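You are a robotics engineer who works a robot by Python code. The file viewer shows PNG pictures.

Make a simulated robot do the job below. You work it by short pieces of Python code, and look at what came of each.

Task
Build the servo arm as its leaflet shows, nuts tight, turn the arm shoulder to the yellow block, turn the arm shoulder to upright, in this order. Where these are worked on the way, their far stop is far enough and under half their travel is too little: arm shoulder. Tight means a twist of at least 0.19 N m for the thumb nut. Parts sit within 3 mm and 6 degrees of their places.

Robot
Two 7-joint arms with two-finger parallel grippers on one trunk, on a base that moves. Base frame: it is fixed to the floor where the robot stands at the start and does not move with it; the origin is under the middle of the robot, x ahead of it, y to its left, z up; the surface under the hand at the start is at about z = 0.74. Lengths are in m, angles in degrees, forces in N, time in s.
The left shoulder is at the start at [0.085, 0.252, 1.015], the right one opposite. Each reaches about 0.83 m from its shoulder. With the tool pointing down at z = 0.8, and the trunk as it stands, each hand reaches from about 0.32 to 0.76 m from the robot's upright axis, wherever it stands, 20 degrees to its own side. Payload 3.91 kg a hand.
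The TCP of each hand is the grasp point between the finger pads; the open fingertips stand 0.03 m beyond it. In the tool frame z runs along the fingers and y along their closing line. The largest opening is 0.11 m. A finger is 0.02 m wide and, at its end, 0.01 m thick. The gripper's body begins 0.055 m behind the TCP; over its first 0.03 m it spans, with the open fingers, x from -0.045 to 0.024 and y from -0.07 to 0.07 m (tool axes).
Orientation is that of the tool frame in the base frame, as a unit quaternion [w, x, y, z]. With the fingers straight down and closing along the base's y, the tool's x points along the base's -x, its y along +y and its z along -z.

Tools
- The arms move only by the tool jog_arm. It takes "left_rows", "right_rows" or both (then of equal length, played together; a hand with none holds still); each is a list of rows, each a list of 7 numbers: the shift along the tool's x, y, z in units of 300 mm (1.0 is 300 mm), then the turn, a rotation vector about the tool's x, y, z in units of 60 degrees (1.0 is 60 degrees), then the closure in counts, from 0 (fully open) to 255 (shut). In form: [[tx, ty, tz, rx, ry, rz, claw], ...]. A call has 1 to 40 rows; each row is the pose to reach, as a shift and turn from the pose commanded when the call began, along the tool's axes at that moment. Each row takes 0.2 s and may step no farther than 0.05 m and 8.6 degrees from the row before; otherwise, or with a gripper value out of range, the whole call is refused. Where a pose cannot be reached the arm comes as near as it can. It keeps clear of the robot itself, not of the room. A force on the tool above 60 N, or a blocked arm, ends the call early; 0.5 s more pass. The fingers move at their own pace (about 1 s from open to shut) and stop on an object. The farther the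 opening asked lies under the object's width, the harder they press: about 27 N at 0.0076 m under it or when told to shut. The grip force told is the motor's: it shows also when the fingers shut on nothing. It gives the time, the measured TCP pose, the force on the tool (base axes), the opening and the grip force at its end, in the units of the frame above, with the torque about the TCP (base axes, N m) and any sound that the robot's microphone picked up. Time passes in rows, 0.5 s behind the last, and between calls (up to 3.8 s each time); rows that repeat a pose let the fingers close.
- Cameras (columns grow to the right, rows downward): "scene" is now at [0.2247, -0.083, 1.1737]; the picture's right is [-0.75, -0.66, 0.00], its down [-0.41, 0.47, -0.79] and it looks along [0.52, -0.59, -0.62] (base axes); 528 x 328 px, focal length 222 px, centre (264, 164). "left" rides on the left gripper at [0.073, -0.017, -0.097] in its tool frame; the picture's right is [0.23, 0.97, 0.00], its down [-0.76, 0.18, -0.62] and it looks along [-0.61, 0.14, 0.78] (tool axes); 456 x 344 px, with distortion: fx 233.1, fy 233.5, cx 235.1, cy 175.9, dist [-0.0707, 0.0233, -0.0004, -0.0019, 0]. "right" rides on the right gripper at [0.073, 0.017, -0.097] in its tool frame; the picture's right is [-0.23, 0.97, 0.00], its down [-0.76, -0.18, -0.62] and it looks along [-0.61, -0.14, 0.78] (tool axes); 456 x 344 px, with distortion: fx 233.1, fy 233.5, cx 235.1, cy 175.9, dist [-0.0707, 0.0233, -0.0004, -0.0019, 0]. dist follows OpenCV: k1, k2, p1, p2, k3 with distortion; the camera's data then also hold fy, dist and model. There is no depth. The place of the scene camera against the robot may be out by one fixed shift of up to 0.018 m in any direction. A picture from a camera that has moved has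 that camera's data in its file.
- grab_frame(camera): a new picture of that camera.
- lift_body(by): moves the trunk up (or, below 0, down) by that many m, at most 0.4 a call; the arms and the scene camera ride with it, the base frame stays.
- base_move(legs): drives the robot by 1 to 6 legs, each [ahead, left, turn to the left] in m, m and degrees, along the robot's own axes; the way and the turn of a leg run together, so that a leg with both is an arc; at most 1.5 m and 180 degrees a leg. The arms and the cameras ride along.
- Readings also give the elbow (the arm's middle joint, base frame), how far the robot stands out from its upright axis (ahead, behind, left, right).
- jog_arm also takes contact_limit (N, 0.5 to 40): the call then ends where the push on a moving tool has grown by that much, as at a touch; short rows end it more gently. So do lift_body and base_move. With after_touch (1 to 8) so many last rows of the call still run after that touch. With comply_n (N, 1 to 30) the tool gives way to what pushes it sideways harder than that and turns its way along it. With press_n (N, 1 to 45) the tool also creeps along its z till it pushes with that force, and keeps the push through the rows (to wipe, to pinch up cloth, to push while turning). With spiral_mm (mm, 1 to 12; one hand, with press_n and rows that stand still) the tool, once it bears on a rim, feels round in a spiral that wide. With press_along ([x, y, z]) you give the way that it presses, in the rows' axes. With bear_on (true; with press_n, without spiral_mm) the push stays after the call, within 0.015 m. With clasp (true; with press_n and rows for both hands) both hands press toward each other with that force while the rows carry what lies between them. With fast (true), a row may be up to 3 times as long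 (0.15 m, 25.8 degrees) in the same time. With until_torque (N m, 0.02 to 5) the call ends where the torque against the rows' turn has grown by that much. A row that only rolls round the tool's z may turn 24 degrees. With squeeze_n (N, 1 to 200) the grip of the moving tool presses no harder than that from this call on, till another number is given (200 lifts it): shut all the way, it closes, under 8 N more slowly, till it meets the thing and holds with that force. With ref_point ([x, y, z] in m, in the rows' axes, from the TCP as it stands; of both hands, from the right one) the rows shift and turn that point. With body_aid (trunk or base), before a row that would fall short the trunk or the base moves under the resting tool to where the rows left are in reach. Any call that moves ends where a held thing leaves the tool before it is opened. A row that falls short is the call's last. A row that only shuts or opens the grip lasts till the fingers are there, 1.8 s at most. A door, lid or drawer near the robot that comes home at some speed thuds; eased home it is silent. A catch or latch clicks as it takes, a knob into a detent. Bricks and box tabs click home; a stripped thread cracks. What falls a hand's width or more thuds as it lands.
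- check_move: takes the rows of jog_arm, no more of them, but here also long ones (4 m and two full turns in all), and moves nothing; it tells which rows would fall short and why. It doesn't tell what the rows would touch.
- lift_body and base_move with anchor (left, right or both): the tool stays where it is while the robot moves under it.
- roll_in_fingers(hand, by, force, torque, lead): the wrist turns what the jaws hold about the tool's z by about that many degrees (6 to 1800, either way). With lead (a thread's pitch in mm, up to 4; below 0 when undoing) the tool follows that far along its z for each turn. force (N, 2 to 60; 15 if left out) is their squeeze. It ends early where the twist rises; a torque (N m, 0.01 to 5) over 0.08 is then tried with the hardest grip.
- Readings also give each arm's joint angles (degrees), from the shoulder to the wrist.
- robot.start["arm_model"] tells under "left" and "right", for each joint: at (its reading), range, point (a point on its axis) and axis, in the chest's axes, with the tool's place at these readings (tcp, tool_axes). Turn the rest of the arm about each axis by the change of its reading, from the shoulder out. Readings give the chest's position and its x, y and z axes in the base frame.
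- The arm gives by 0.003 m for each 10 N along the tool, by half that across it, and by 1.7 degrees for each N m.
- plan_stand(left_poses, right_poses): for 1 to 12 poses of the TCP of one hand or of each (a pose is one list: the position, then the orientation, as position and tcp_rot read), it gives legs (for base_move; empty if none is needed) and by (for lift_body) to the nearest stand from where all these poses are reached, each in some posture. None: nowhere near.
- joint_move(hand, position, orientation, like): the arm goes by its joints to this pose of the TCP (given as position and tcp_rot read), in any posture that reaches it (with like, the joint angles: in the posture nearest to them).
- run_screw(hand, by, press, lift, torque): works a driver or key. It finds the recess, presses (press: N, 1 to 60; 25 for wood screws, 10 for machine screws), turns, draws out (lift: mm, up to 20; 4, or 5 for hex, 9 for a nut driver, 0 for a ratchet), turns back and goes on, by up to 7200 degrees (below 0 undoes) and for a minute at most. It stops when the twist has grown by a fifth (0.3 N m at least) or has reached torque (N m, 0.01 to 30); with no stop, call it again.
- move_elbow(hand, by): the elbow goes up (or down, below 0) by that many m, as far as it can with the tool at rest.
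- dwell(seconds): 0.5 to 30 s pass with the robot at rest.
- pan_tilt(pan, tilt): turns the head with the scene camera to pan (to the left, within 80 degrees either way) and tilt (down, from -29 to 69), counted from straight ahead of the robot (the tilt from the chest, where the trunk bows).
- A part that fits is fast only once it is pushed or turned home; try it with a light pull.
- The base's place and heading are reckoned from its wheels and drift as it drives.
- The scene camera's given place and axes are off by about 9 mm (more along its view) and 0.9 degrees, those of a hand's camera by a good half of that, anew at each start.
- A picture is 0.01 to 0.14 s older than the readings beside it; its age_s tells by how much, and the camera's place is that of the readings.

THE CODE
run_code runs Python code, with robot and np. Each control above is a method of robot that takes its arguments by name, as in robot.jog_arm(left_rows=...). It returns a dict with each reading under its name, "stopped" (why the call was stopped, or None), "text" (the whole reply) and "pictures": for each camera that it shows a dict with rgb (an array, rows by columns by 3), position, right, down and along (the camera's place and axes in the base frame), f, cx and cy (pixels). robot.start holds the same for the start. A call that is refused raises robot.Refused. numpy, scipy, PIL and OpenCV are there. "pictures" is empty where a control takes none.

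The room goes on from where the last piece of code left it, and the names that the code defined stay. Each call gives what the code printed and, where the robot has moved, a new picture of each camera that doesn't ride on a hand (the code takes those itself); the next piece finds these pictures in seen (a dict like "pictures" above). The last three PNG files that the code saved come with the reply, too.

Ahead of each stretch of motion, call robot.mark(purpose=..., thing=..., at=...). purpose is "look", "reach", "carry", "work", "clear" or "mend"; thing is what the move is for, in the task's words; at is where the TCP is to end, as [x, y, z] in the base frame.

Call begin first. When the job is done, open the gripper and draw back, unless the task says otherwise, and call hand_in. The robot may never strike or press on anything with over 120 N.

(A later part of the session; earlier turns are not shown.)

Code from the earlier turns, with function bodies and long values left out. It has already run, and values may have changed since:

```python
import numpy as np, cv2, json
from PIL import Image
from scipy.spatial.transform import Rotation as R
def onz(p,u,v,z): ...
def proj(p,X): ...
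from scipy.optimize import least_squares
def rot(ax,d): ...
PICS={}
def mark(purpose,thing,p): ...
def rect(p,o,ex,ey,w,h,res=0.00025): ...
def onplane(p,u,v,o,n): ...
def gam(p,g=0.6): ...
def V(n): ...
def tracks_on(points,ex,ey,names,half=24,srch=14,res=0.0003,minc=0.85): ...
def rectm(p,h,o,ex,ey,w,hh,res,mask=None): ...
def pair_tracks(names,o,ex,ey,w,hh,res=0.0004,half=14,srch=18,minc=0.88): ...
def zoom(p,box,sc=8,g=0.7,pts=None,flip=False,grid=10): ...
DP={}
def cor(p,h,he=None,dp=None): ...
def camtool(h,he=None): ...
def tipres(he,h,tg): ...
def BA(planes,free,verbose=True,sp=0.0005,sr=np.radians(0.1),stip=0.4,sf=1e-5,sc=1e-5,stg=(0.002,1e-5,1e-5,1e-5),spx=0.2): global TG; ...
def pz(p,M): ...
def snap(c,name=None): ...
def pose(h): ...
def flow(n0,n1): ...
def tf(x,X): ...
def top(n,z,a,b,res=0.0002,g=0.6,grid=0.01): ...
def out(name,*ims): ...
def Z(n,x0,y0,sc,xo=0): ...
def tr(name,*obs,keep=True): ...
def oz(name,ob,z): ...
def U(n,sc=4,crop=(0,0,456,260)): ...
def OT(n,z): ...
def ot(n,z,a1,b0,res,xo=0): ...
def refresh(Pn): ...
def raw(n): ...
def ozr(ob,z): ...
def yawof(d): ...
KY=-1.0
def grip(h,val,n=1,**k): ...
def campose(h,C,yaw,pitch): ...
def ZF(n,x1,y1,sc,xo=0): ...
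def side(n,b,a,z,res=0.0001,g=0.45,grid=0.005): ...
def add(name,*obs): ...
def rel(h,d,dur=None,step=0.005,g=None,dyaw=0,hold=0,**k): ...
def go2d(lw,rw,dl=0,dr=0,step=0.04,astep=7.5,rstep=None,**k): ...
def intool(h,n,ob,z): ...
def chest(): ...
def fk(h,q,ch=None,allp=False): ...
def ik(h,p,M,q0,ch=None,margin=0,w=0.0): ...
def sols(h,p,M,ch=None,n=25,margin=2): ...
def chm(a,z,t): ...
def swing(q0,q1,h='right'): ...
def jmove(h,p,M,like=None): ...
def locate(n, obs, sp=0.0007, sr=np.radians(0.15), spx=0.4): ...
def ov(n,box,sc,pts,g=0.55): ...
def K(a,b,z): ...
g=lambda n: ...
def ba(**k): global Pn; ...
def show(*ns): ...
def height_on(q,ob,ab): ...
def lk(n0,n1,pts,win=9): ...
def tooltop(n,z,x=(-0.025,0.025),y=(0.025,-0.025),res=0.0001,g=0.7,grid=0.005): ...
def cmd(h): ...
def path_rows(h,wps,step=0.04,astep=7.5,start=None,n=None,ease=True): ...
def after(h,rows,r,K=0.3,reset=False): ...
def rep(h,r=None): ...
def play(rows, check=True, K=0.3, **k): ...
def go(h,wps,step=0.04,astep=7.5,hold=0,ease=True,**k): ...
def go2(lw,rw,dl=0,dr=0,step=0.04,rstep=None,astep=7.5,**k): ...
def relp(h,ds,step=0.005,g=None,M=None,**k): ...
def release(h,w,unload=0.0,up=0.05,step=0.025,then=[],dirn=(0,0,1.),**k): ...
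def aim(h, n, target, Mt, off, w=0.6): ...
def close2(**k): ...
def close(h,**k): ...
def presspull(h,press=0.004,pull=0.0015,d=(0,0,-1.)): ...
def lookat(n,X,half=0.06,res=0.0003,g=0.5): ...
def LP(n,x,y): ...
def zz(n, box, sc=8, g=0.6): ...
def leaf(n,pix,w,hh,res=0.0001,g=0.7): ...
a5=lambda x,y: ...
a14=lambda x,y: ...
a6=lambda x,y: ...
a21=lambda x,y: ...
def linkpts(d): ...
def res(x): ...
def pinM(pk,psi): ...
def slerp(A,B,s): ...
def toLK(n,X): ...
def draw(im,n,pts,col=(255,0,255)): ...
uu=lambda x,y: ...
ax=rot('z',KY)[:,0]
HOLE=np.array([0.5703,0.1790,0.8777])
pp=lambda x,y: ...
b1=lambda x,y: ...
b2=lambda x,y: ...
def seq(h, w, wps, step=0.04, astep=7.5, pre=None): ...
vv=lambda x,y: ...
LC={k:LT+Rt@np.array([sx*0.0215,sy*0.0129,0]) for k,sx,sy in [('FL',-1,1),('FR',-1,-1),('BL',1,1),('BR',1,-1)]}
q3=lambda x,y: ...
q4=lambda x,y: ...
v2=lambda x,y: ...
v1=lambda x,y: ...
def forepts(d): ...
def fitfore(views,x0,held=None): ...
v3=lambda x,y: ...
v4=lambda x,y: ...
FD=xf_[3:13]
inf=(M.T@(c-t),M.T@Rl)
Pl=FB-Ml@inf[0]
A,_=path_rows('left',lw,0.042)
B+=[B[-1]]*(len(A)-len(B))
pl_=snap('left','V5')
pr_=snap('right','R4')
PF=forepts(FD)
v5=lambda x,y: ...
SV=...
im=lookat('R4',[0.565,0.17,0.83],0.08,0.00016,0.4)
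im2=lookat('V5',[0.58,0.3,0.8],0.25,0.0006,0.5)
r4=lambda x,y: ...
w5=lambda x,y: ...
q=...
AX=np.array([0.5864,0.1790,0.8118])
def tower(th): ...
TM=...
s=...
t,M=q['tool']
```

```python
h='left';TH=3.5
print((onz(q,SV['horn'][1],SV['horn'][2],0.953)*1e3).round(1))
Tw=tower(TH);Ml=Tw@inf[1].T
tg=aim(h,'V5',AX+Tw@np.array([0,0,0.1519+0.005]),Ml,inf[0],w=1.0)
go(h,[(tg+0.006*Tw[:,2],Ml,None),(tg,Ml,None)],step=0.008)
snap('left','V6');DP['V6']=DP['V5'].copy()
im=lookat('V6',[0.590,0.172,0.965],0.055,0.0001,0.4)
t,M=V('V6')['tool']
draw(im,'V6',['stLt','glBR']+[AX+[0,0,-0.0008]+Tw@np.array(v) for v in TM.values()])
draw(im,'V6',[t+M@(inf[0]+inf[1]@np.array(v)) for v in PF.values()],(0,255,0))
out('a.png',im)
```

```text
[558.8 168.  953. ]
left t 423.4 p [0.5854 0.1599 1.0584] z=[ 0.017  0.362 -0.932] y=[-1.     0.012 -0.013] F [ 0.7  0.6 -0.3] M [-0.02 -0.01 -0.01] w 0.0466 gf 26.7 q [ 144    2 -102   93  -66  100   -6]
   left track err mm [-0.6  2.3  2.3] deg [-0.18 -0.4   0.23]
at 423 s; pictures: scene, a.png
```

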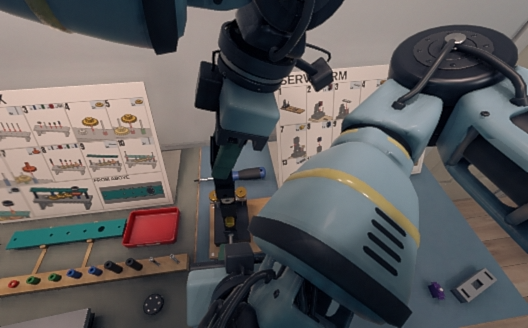

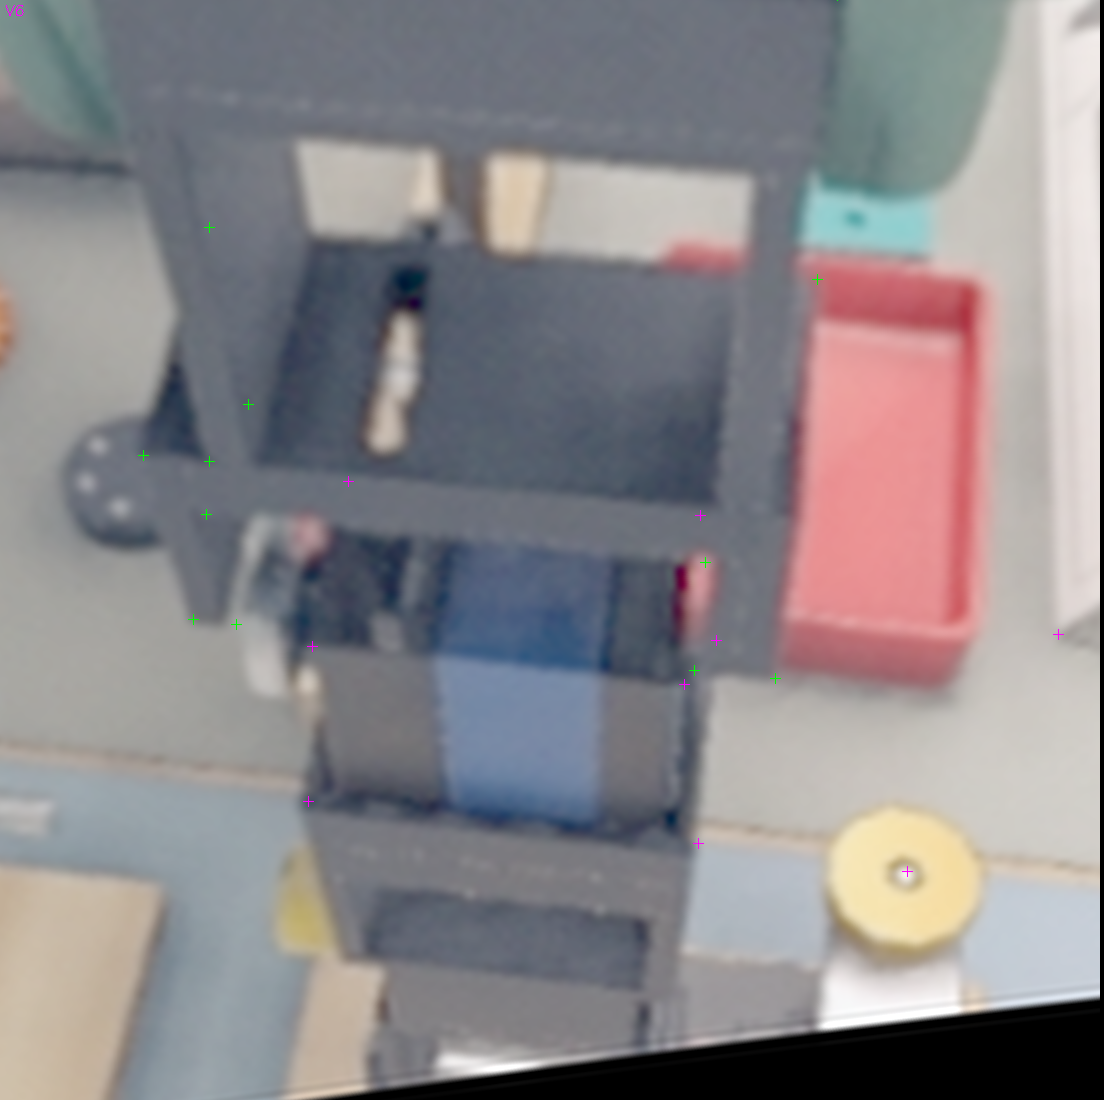

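```python
v6=lambda x,y:LP('V6',x,y)
T0=AX+[0,0,-0.0008]
q=locate('V6',[('stLt',v6(905,874)),('glBR',v6(1061,630))]+[(T0+Tw@np.array(TM[k]),v6(*xy)) for k,xy in [('FR',(311,646)),('BR',(680,680)),('lFR',(303,803)),('lBR',(697,845))]],sp=0.002,sr=np.radians(0.2),spx=0.5)
t,M=q['tool'];fb=Tw.T@(t+M@inf[0]-T0);print('fork in tower frame',fb*1e3,R.from_matrix(Tw.T@M@inf[1]).as_rotvec()*57.3)
for xy in [(190,622),(221,624),(707,672),(777,678)]:
    e_=v6(*xy);print((Tw.T@(onplane(q,e_[1],e_[2],T0+Tw@fb,Tw[:,2])-T0)*1e3).round(1))
out('a.png',rect(gam(q,0.4),T0+Tw@np.array([-0.04,-0.010,0.19]),Tw[:,0],-Tw[:,2],0.08,0.08,0.0001))
```

```text
V6 dp mm [ 0.93 -0.93 -1.71] [-0.18  0.11 -0.09] res [-0.2  0.2  0.3 -0.6  0.2  0.2 -0.2 -0.6 -0.2  0.3  0.1  0.1]
fork in tower frame [  0.7689   0.9383 158.2025] [-0.3595 -0.2871  0.157 ]
[-29.  -12.3 158.2]
[-26.  -12.2 158.2]
[ 20.4 -12.  158.2]
[ 26.9 -11.9 158.2]
at 423 s; pictures: a.png
```

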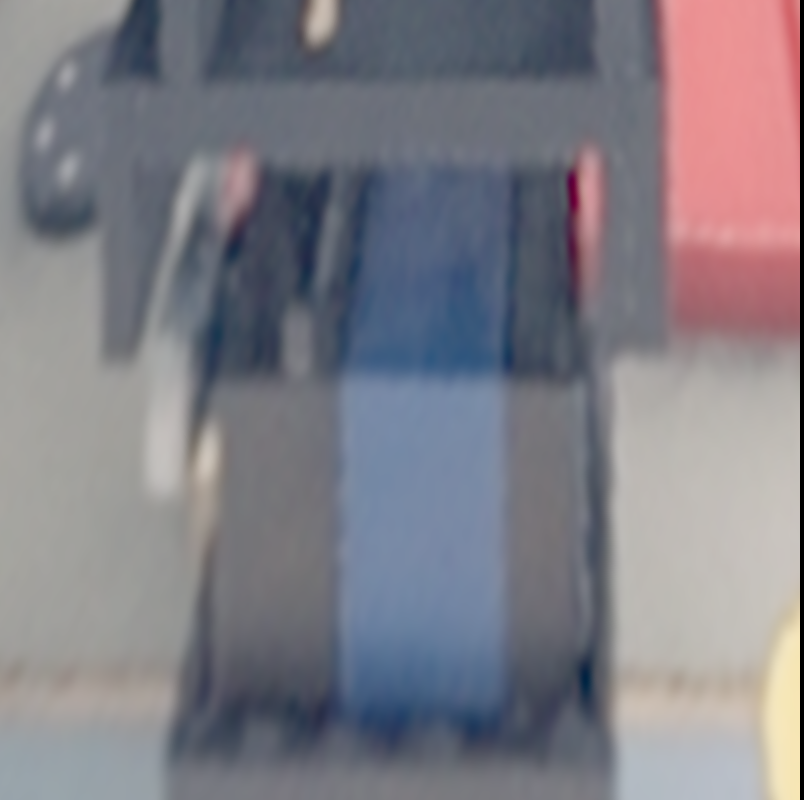

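```python
h='left'
dd_=Tw@np.array([-0.0007,-0.0008,0])
r=relp(h,[dd_-0.003*Tw[:,2],dd_-0.029*Tw[:,2]],step=0.004,contact_limit=7)
snap('left','V7');DP['V7']=DP['V6'].copy();q=V('V7')
t,M=q['tool'];fb=Tw.T@(t+M@inf[0]-T0);print('fork in tower frame',fb*1e3)
out('a.png',rect(gam(q,0.4),T0+Tw@np.array([-0.04,-0.010,0.18]),Tw[:,0],-Tw[:,2],0.08,0.08,0.0001))
```

```text
left t 425.4 p [0.5836 0.1592 1.0414] z=[ 0.018  0.359 -0.933] y=[-1.     0.012 -0.014] F [0.8 0.2 2.1] M [-0.    0.01  0.01] w 0.0466 gf 26.7 q [ 143    2 -103   94  -67   99   -5]
    ["stopped in row 7 (left hand): the force on the tool changed by as much as was asked; the commanded pose now lies on the row's line, as far along as the tool got"]
fork in tower frame [ -0.8884  -1.1323 141.2761]
at 425 s; pictures: scene, a.png
```

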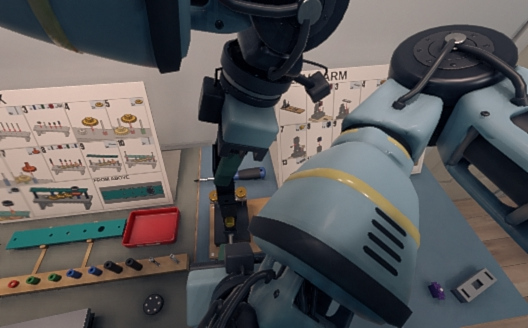

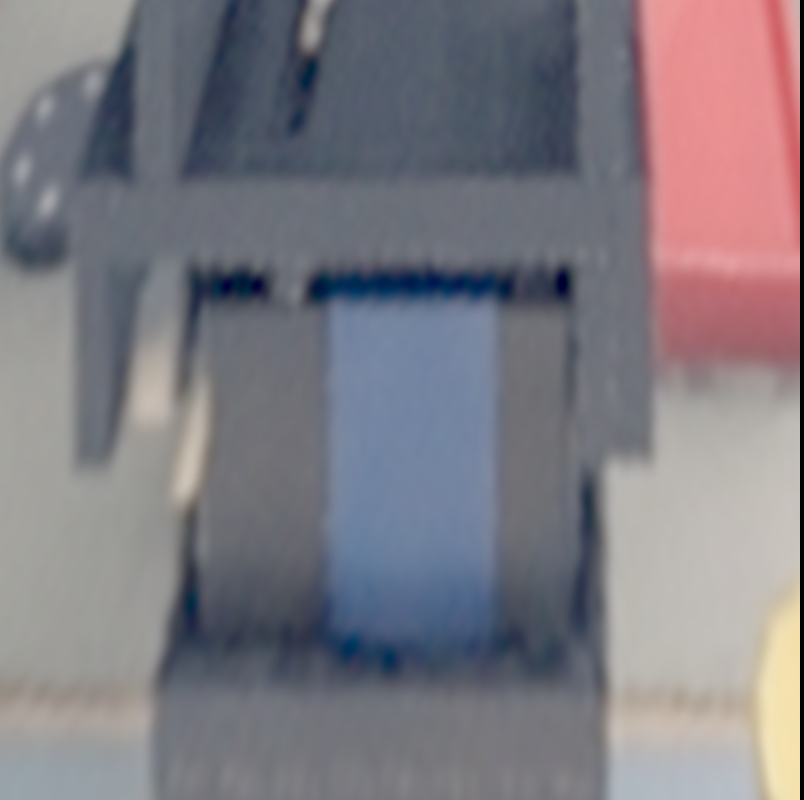

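```python
def towermap(n,z,T0_=None,g=0.4,ar=(-0.03,0.03),br=(-0.02,0.02),res=0.00006):
    q=V(n);T0_=T0 if T0_ is None else T0_
    im=rect(gam(q,g),T0_+Tw@np.array([ar[0],br[1],z]),Tw[:,0],-Tw[:,1],ar[1]-ar[0],br[1]-br[0],res).copy()
    for aa in np.arange(np.ceil(ar[0]/0.005)*0.005,ar[1],0.005):
        x=int(round((aa-ar[0])/res));cv2.line(im,(x,0),(x,10),(255,0,255),1);cv2.putText(im,'%d'%round(aa*1e3),(x-8,22),0,0.4,(255,0,255),1)
    for bb in np.arange(np.ceil(br[0]/0.005)*0.005,br[1],0.005):
        y=int(round((br[1]-bb)/res));cv2.line(im,(0,y),(10,y),(255,0,255),1);cv2.putText(im,'%d'%round(bb*1e3),(12,y+4),0,0.4,(255,0,255),1)
    return im
t,M=V('V6')['tool'];f6=t+M@inf[0]
out('a.png',towermap('V5',0.1589,ar=(-0.025,0.0)),towermap('V5',0.1519,ar=(-0.025,0.0)),towermap('V6',FD[7],f6,ar=(-0.025,0.0)),towermap('V7',0.1413+FD[7],ar=(-0.025,0.0)))
im=lookat('V7',[0.590,0.172,0.965],0.055,0.0001,0.4)
draw(im,'V7',['stLt','glBR']+[T0+Tw@np.array(v) for v in TM.values()])
out('b.png',im)
```

```text
at 425 s; pictures: a.png, b.png
```

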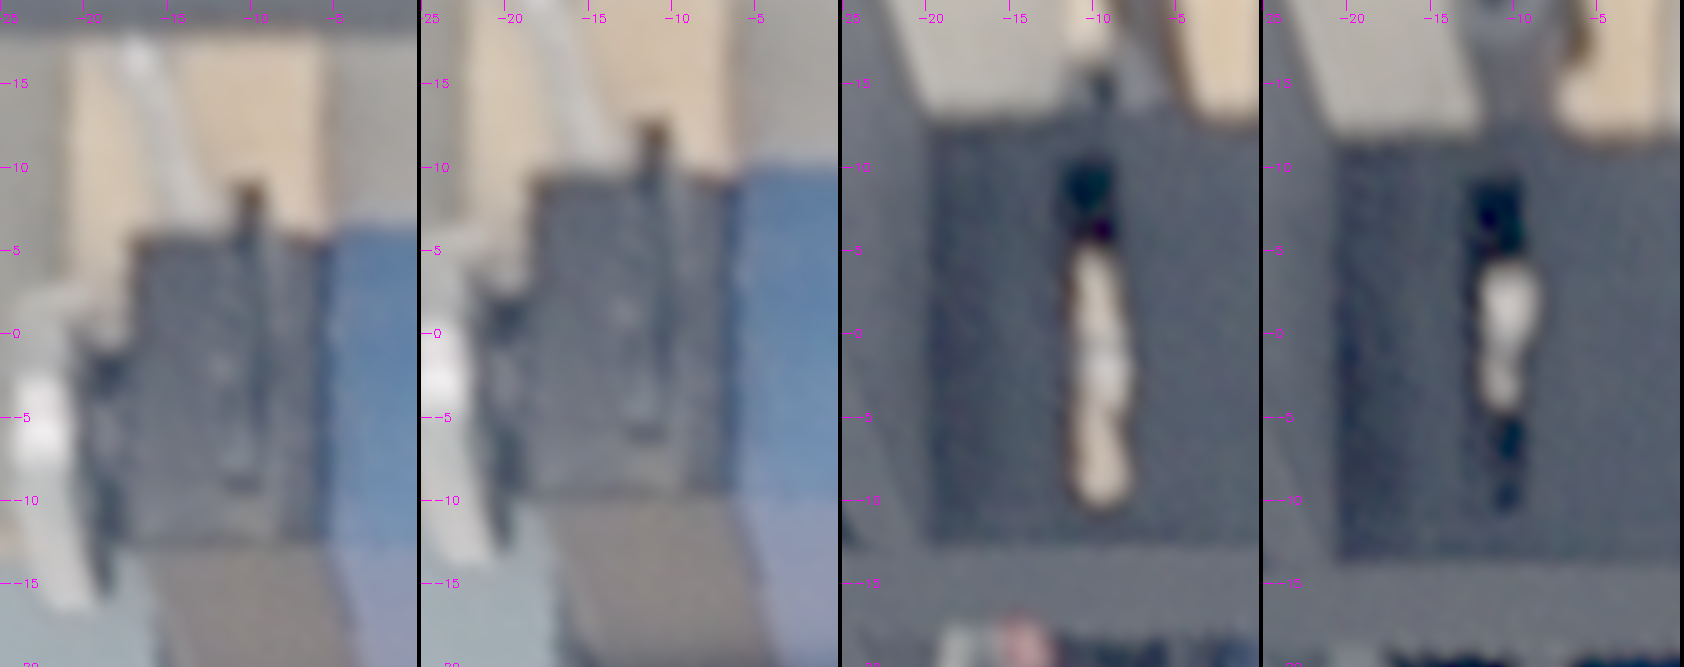

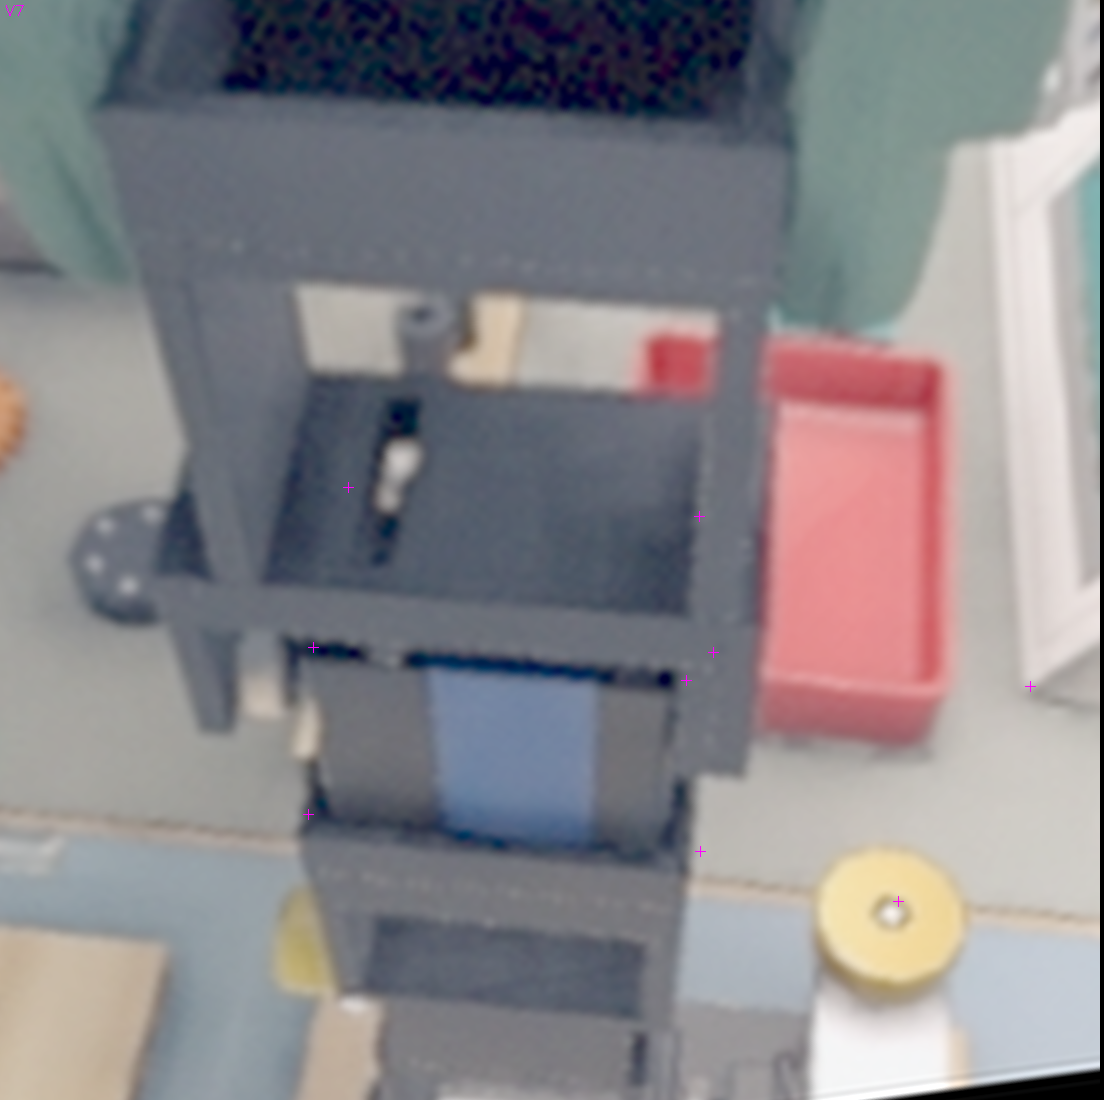

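```python
h='left'
mark('work','forearm link',Pl)
r=relp(h,[Tw@np.array([-0.0006,0,0.0003]),Tw@np.array([-0.0011,0,-0.0008]),Tw@np.array([-0.0011,0,-0.005])],step=0.001,contact_limit=6)
snap('left','V8');DP['V8']=DP['V6'].copy();q=V('V8')
t,M=q['tool'];fb=Tw.T@(t+M@inf[0]-T0);print('fork in tower frame',fb*1e3)
out('a.png',rect(gam(q,0.4),T0+Tw@np.array([-0.04,-0.010,0.18]),Tw[:,0],-Tw[:,2],0.08,0.08,0.0001))
```

```text
left t 426.9 p [0.5834 0.1589 1.0412] z=[ 0.019  0.36  -0.933] y=[-1.     0.013 -0.015] F [-0.8 -0.8 -0.6] M [-0.01 -0.07  0.02] w 0.0466 gf 27.1 q [ 143    2 -103   94  -67   99   -5]
    ["stopped in row 5 (left hand): the force on the tool changed by as much as was asked; the commanded pose now lies on the row's line, as far along as the tool got"]
fork in tower frame [ -1.0017  -1.4103 141.0976]
at 427 s; pictures: scene, a.png
```

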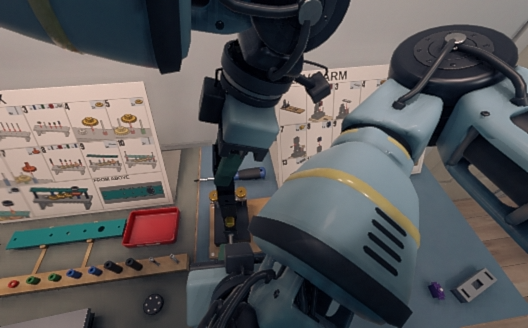

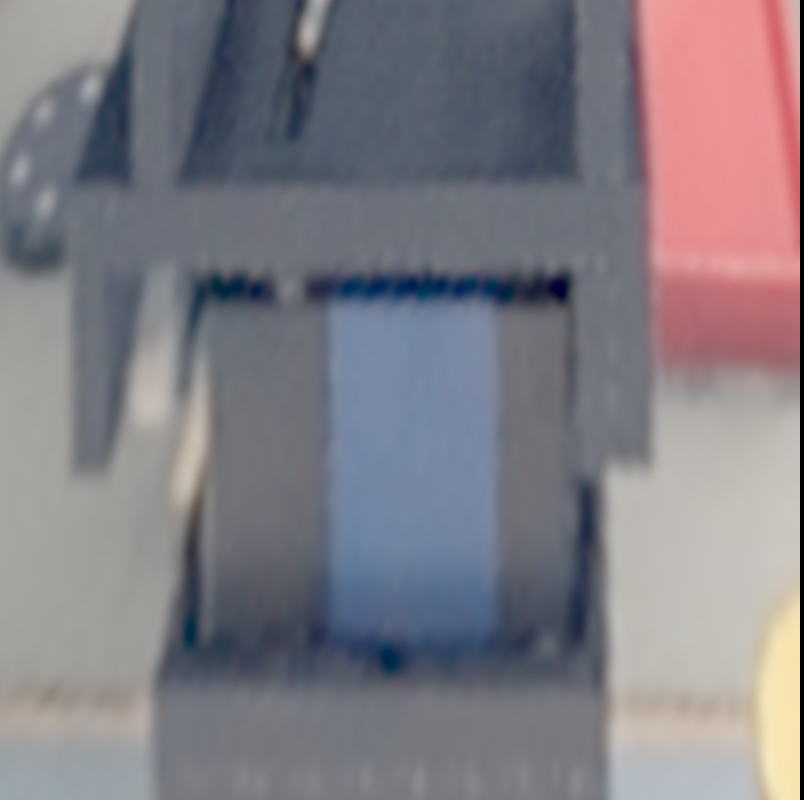

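```python
def snapn(c,name,n=6):
    ims=[]
    for i in range(n):
        snap(c,name);ims.append(PICS[name]['rgb'].astype(float))
    PICS[name]['rgb']=np.clip(np.mean(ims,0),0,255).round().astype(np.uint8);return V(name)
snapn('left','V8',8);q=V('V8');print(Tw.T@(q['position']-T0))
im=lookat('V8',[0.580,0.168,0.968],0.03,0.00005,0.35)
out('a.png',im)
snapn('right','R5',4);out('b.png',cv2.resize(gam(PICS['R5'],0.5)['rgb'][::-1,::-1] if isinstance(gam(PICS['R5'],0.5),dict) else PICS['R5']['rgb'][::-1,::-1],None,fx=3,fy=3,interpolation=cv2.INTER_CUBIC))
snap('scene','S_d');out('c.png',lookat('S_d',[0.586,0.17,0.96],0.06,0.00015,0.35))
```

```text
[ 0.0163 -0.107   0.3033]
at 427 s; pictures: a.png, b.png, c.png
```

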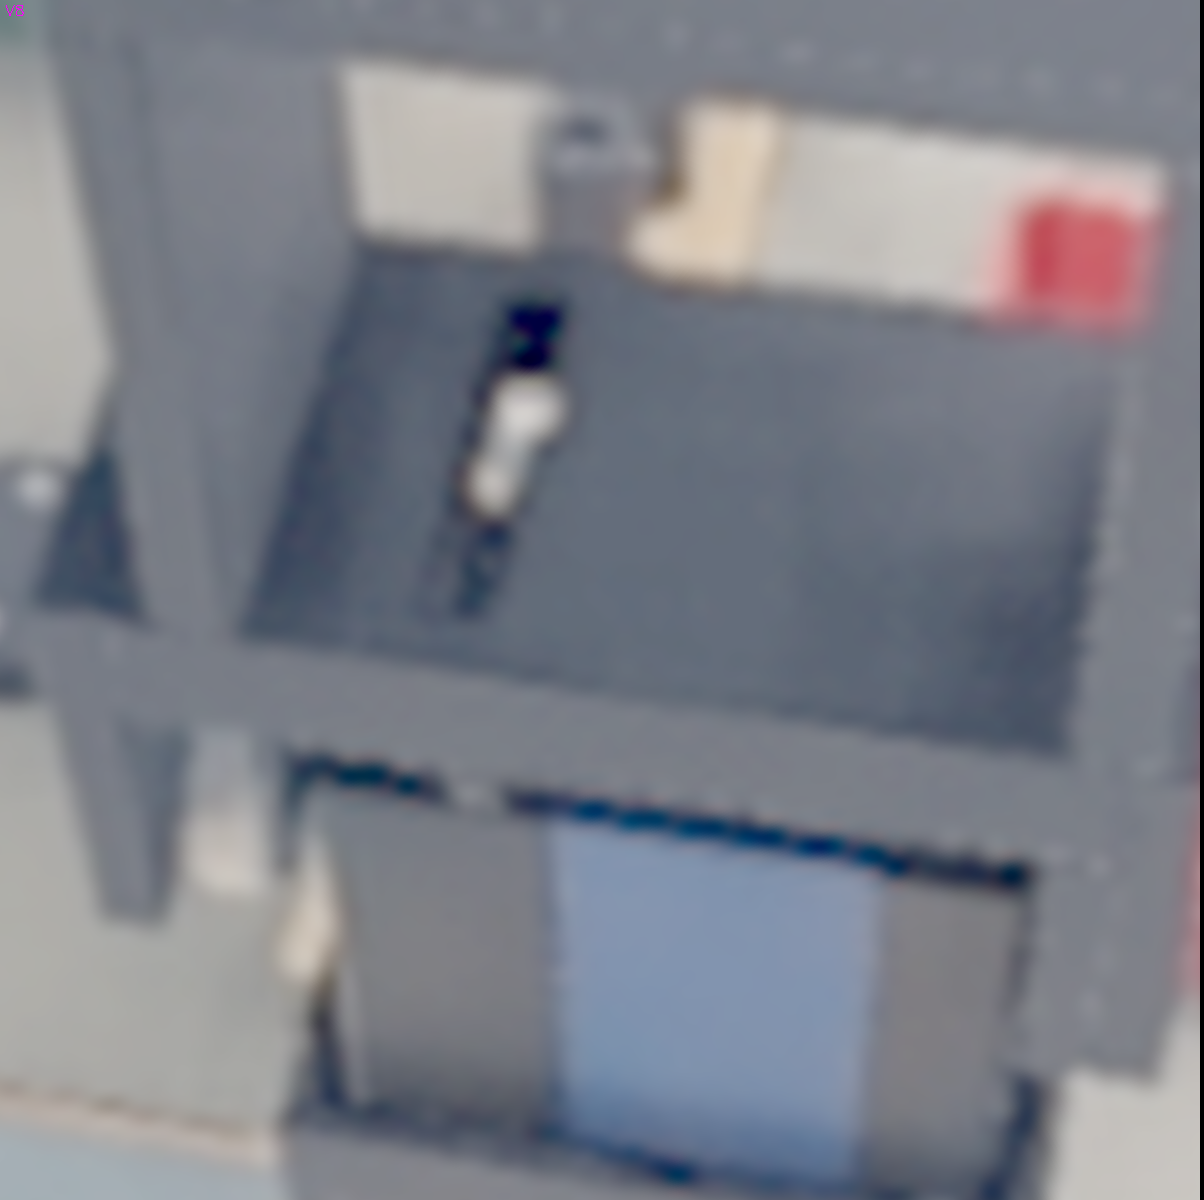

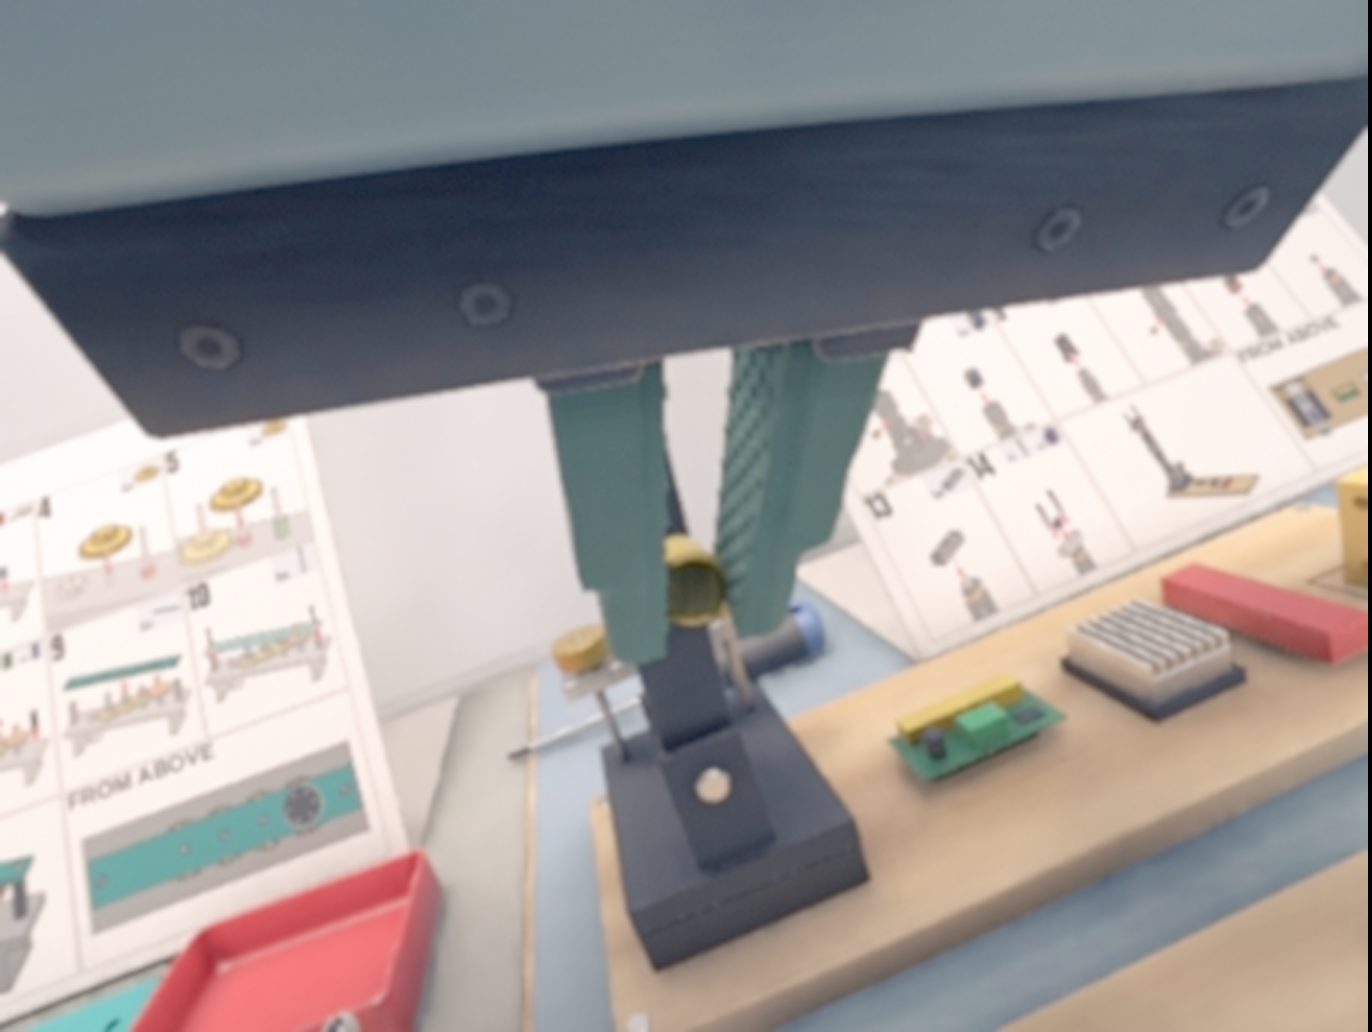

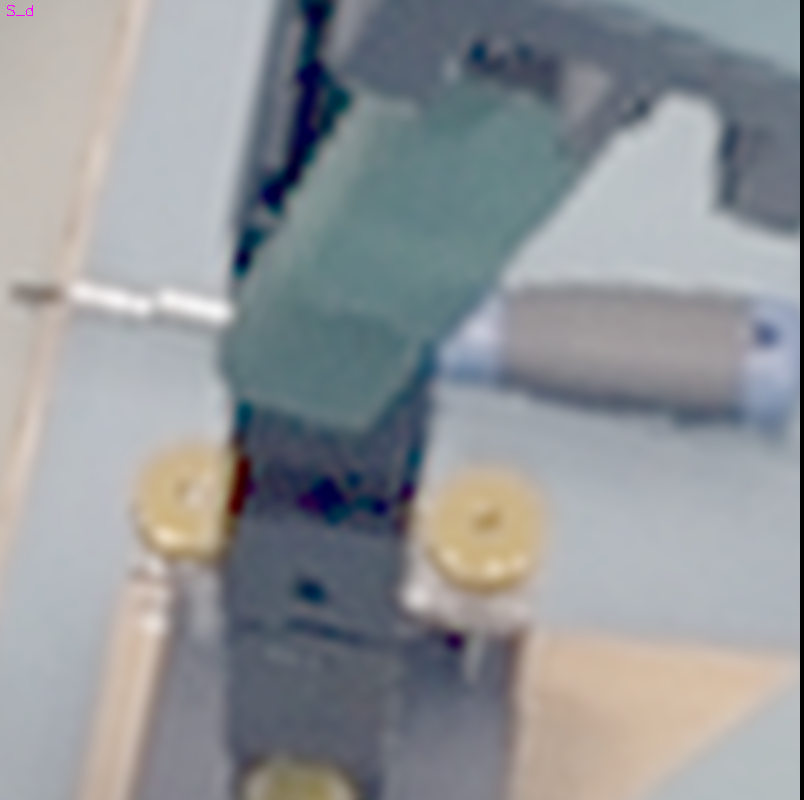

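```python
ims=[]
for i in range(10): snap('scene','S_d');ims.append(PICS['S_d']['rgb'].astype(float))
qs=PICS['S_d'];avg=np.mean(ims,0);qs['rgb']=avg.round().astype(np.uint8)
o_=[]
for a_,z0,z1 in [(-0.0293,0.130,0.180),(-0.0215,0.08,0.130)]:
    im=rect(gam(qs,0.4),T0+Tw@np.array([a_,0.03,z1]),-Tw[:,1],-Tw[:,2],0.06,z1-z0,0.0001).copy()
    for yy in range(0,601,50): cv2.line(im,(yy,0),(yy,8),(255,0,255),1)
    o_.append(im)
Image.fromarray(np.vstack(o_)).save('a.png')
print(Tw.T@(qs['position']-T0))
```

```text
[-0.2117 -0.0122  0.4656]
at 427 s; pictures: a.png
```

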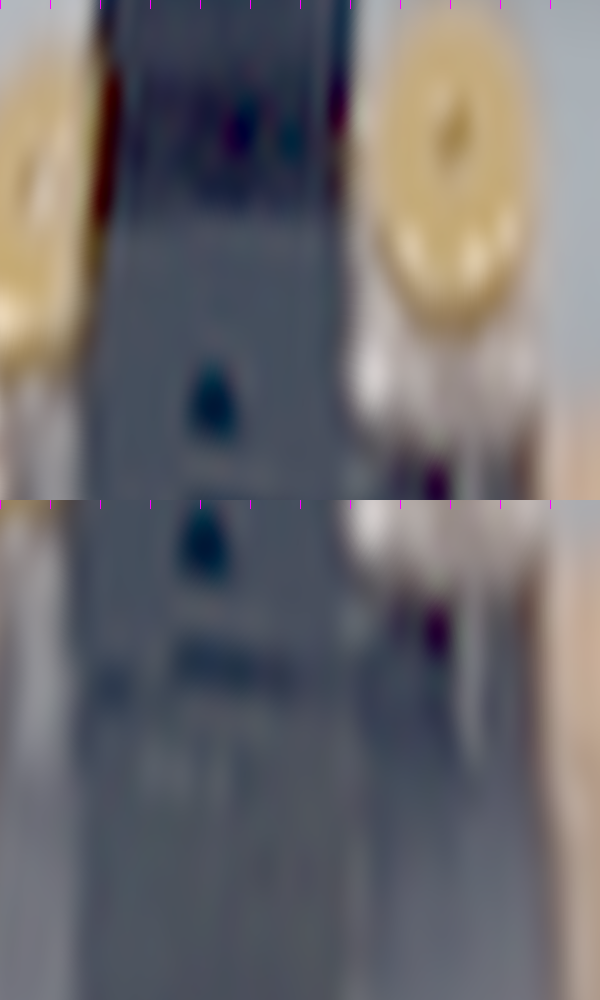

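```python
h='left'
mark('mend','forearm link',Pl)
r=relp(h,[Tw@np.array([0.0001,-0.0003,0.002]),Tw@np.array([0.0003,-0.001,0.0015]),Tw@np.array([0.0003,-0.001,-0.011])],step=0.002,contact_limit=6)
snapn('left','V9',4);DP['V9']=DP['V6'].copy();q=V('V9')
t,M=q['tool'];fb=Tw.T@(t+M@inf[0]-T0);print('fork in tower frame',fb*1e3)
out('a.png',lookat('V9',[0.580,0.168,0.968],0.03,0.00005,0.35))
```

```text
left t 428.9 p [0.5835 0.1581 1.0364] z=[ 0.015  0.367 -0.93 ] y=[-1.     0.011 -0.012] F [ 2.  -1.8 -0.8] M [0.12 0.08 0.  ] w 0.0466 gf 26.9 q [ 142    2 -103   94  -67   98   -4]
    ['heard: snap', "stopped in row 8 (left hand): the force on the tool changed by as much as was asked; the commanded pose now lies on the row's line, as far along as the tool got"]
fork in tower frame [ -1.2389  -1.8025 136.3275]
at 429 s; pictures: scene, a.png
```

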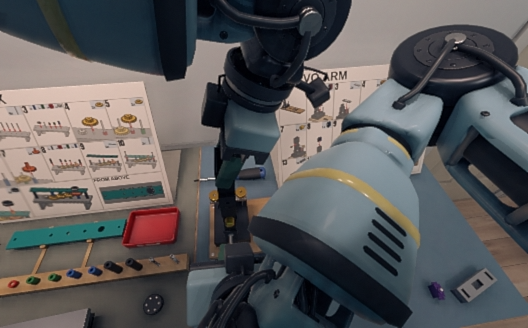

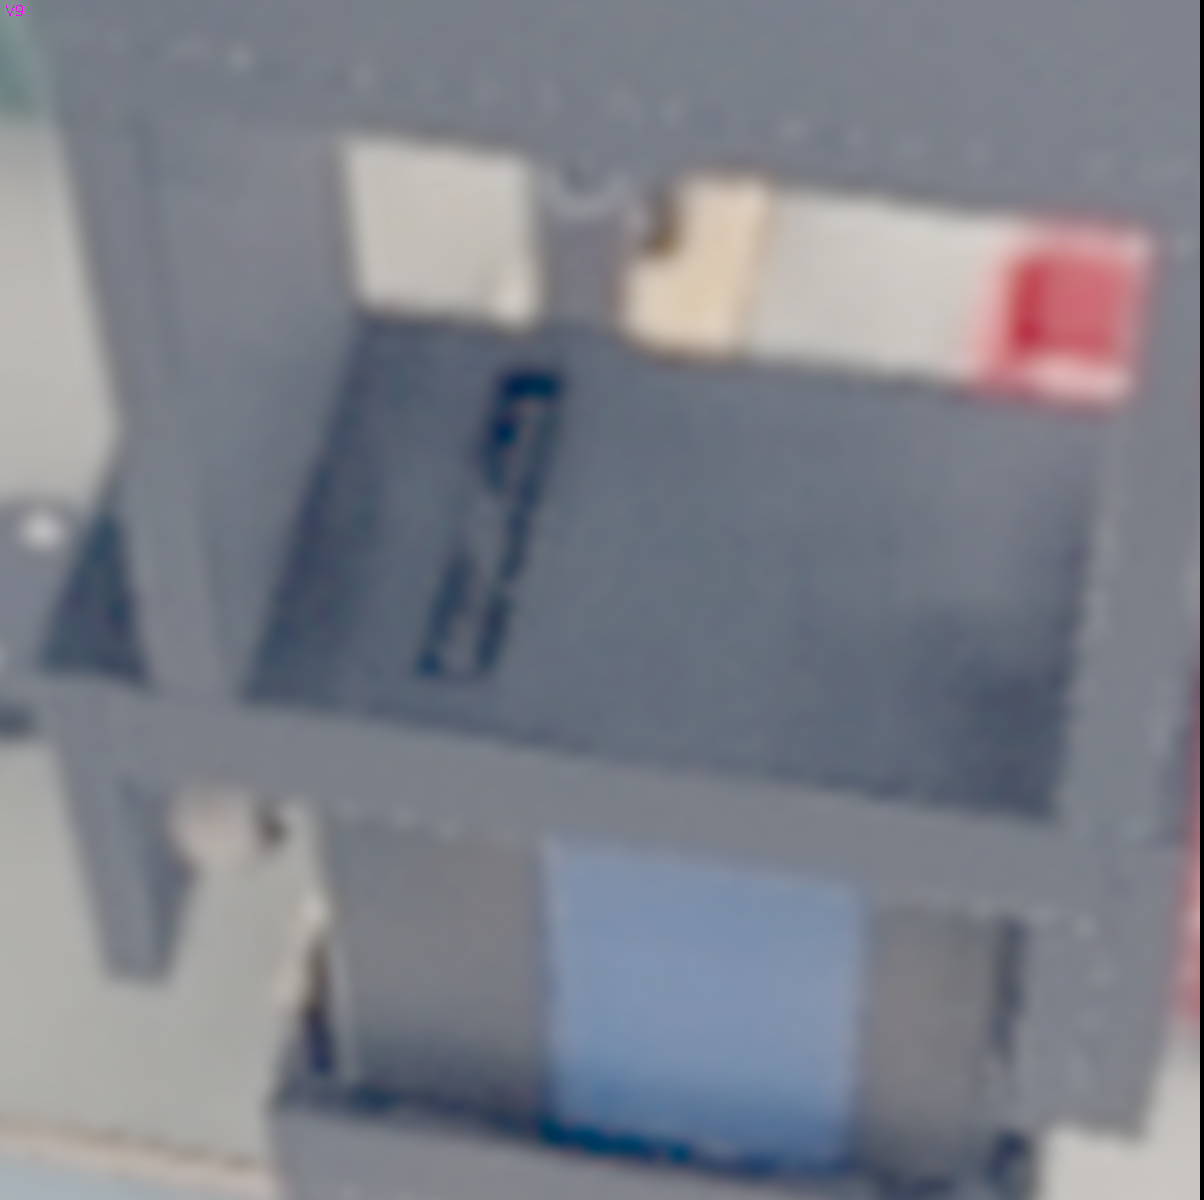

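```python
h='left'
mark('work','forearm link',pose(h)[0])
presspull(h,0.005,0.0018,d=-Tw[:,2])
snapn('left','V10',3);DP['V10']=DP['V6'].copy();q=V('V10')
t,M=q['tool'];fb=Tw.T@(t+M@inf[0]-T0);print('fork in tower frame',fb*1e3)
im=lookat('V10',[0.590,0.172,0.965],0.055,0.0001,0.4)
draw(im,'V10',['stLt','glBR']+[T0+Tw@np.array(v) for v in TM.values()])
draw(im,'V10',[t+M@(inf[0]+inf[1]@np.array(v)) for v in PF.values()],(0,255,0))
snapn('right','R6',2);DP['R6']=DP['R4'].copy()
im2=lookat('R6',[0.565,0.17,0.85],0.06,0.00016,0.4)
out('a.png',im,im2)
```

```text
left t 430.0 p [0.5834 0.1582 1.0364] z=[ 0.016  0.367 -0.93 ] y=[-1.     0.011 -0.013] F [ 2.4 -2.7  9.7] M [ 0.08  0.06 -0.06] w 0.0466 gf 27.3 q [ 142    2 -103   94  -68   98   -4]
   left track err mm [-0.1 -0.2  5. ] deg [ 0.02 -0.06  0.01]
left t 431.1 p [0.5835 0.1583 1.0364] z=[ 0.015  0.367 -0.93 ] y=[-1.     0.011 -0.011] F [ 3.1 -1.5 -6.9] M [ 0.05 -0.02  0.01] w 0.0466 gf 26.6 q [ 142    2 -103   94  -67   98   -4]
   left track err mm [ 0.   0.3 -1.7] deg [ 0.03  0.04 -0.  ]
fork in tower frame [ -1.2667  -1.5937 136.3866]
at 431 s; pictures: scene, a.png
```

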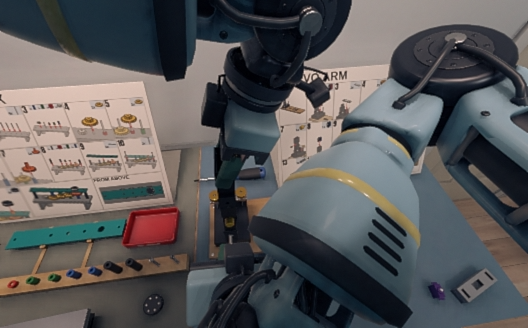

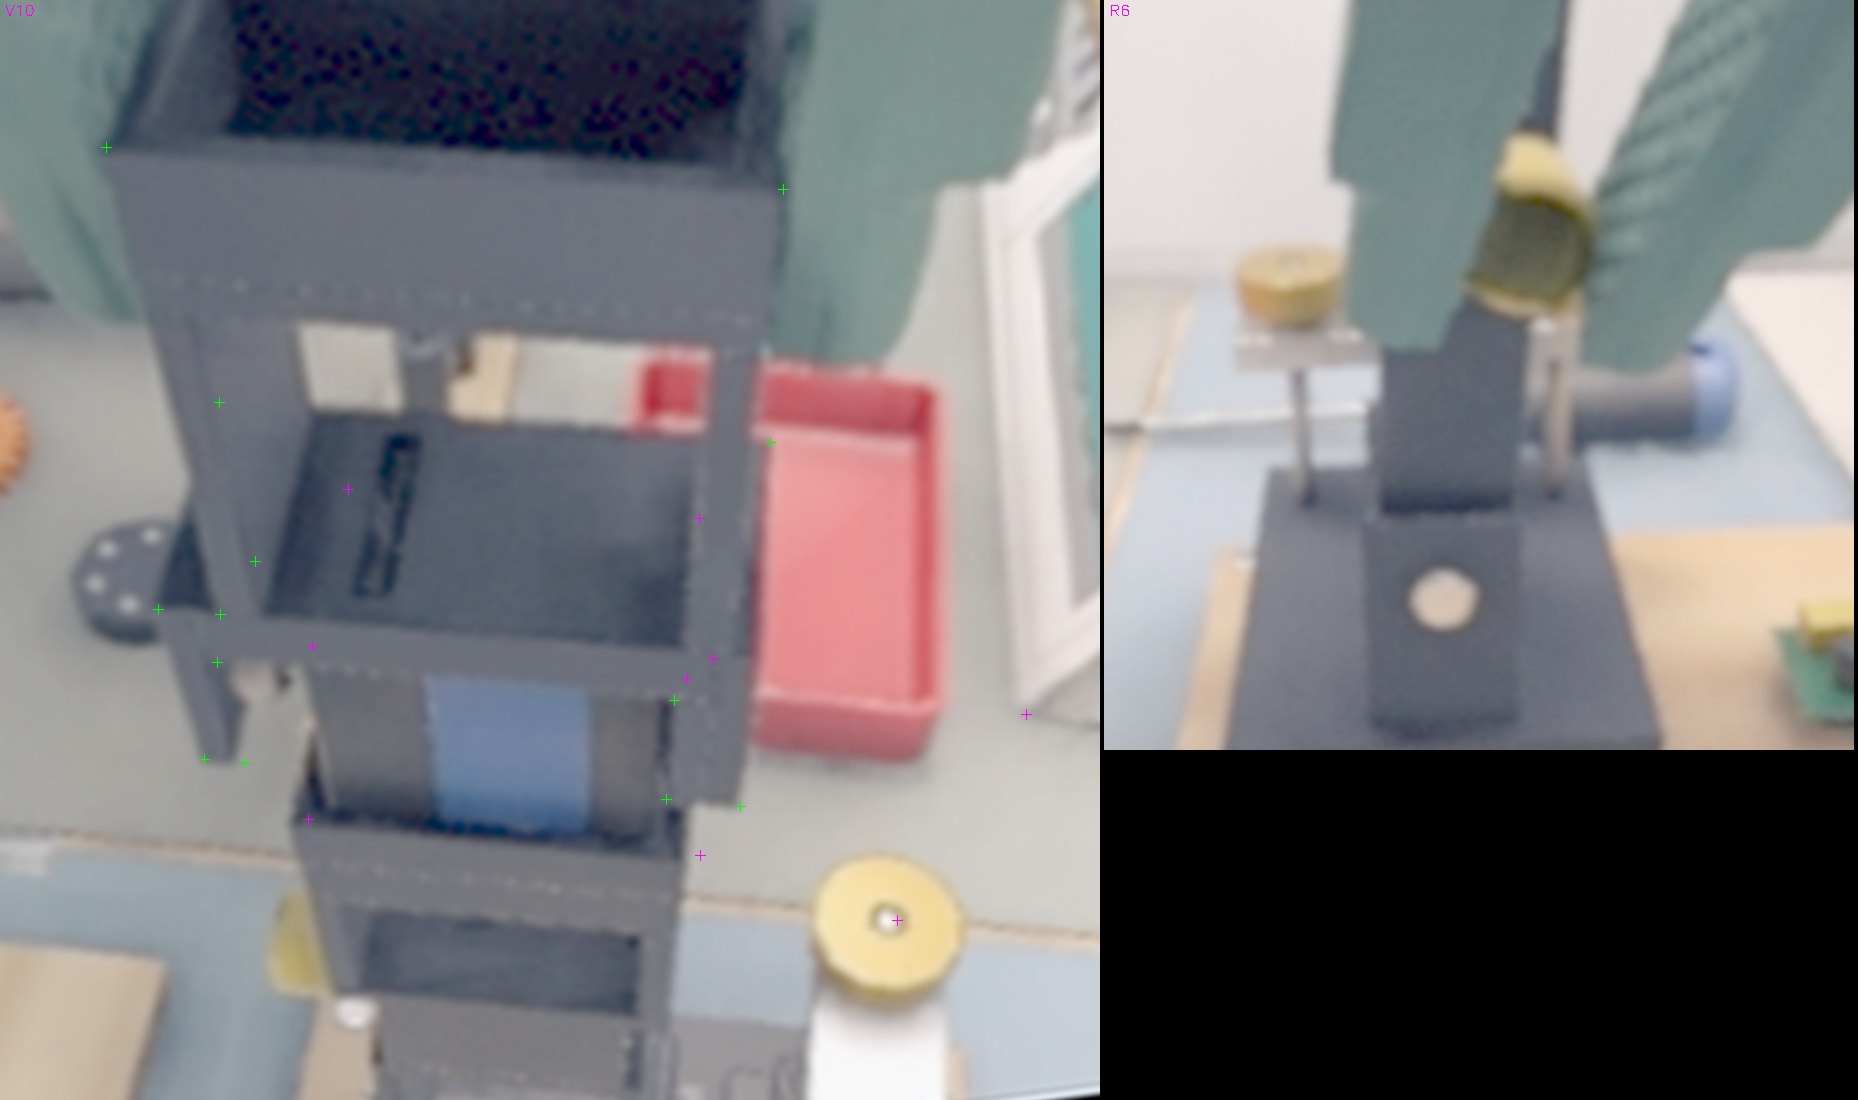

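```python
h='left'
e_=q3(508,587);qq=raw('Q3');t,M=qq['tool'];print('horn hole in tool',M.T@(onplane(qq,e_[1],e_[2],t+M[:,0]*0.0261,M[:,0])-t)*1e3)
pm,Mm=pose(h)
t,M=V('V10')['tool'];off=pm-t     # reading minus located
CMDold=cmd(h)
def about(p,M,ang,c):
    Rr=R.from_rotvec(ax*np.radians(ang)).as_matrix();return c+Rr@(p-c),Rr@M
p1,M1=about(pm,Mm,-3.5,T0+off)
mark('mend','arm shoulder',p1)
r=go(h,[(pm+[0.0005,0,0],Mm,None),(p1+[0.0005,0,0],M1,None)],step=0.004,hold=2,K=0.0,contact_limit=15)
snapn('left','V11',3);DP['V11']=DP['V6'].copy();snapn('right','R7',3);DP['R7']=DP['R4'].copy()
Tw=tower(0)
im=lookat('V11',[0.590,0.179,0.965],0.055,0.0001,0.4)
draw(im,'V11',['stLt','glBR']+[T0+Tw@np.array(v) for v in TM.values()])
im2=rect(gam(V('R7'),0.4),np.array([0.5675,0.209,0.90]),-Tw[:,1],-Tw[:,2],0.06,0.11,0.0001).copy()
for xx in (178,422): cv2.line(im2,(xx,0),(xx,1100),(255,0,255),1)
out('a.png',im,im2)
```

```text
horn hole in tool [26.1    -1.2654 22.4081]
left t 432.5 p [0.5856 0.1721 1.0362] z=[ 0.01   0.309 -0.951] y=[-1.     0.011 -0.007] F [ 0.9 -2.7 -2.8] M [-0.02 -0.09  0.  ] w 0.0466 gf 26.9 q [ 142    6 -102   98  -68   96   -4]
   left track err mm [ 1.3  0.1 -1.1] deg [-0.06  0.21 -0.04]
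at 433 s; pictures: scene, a.png
```

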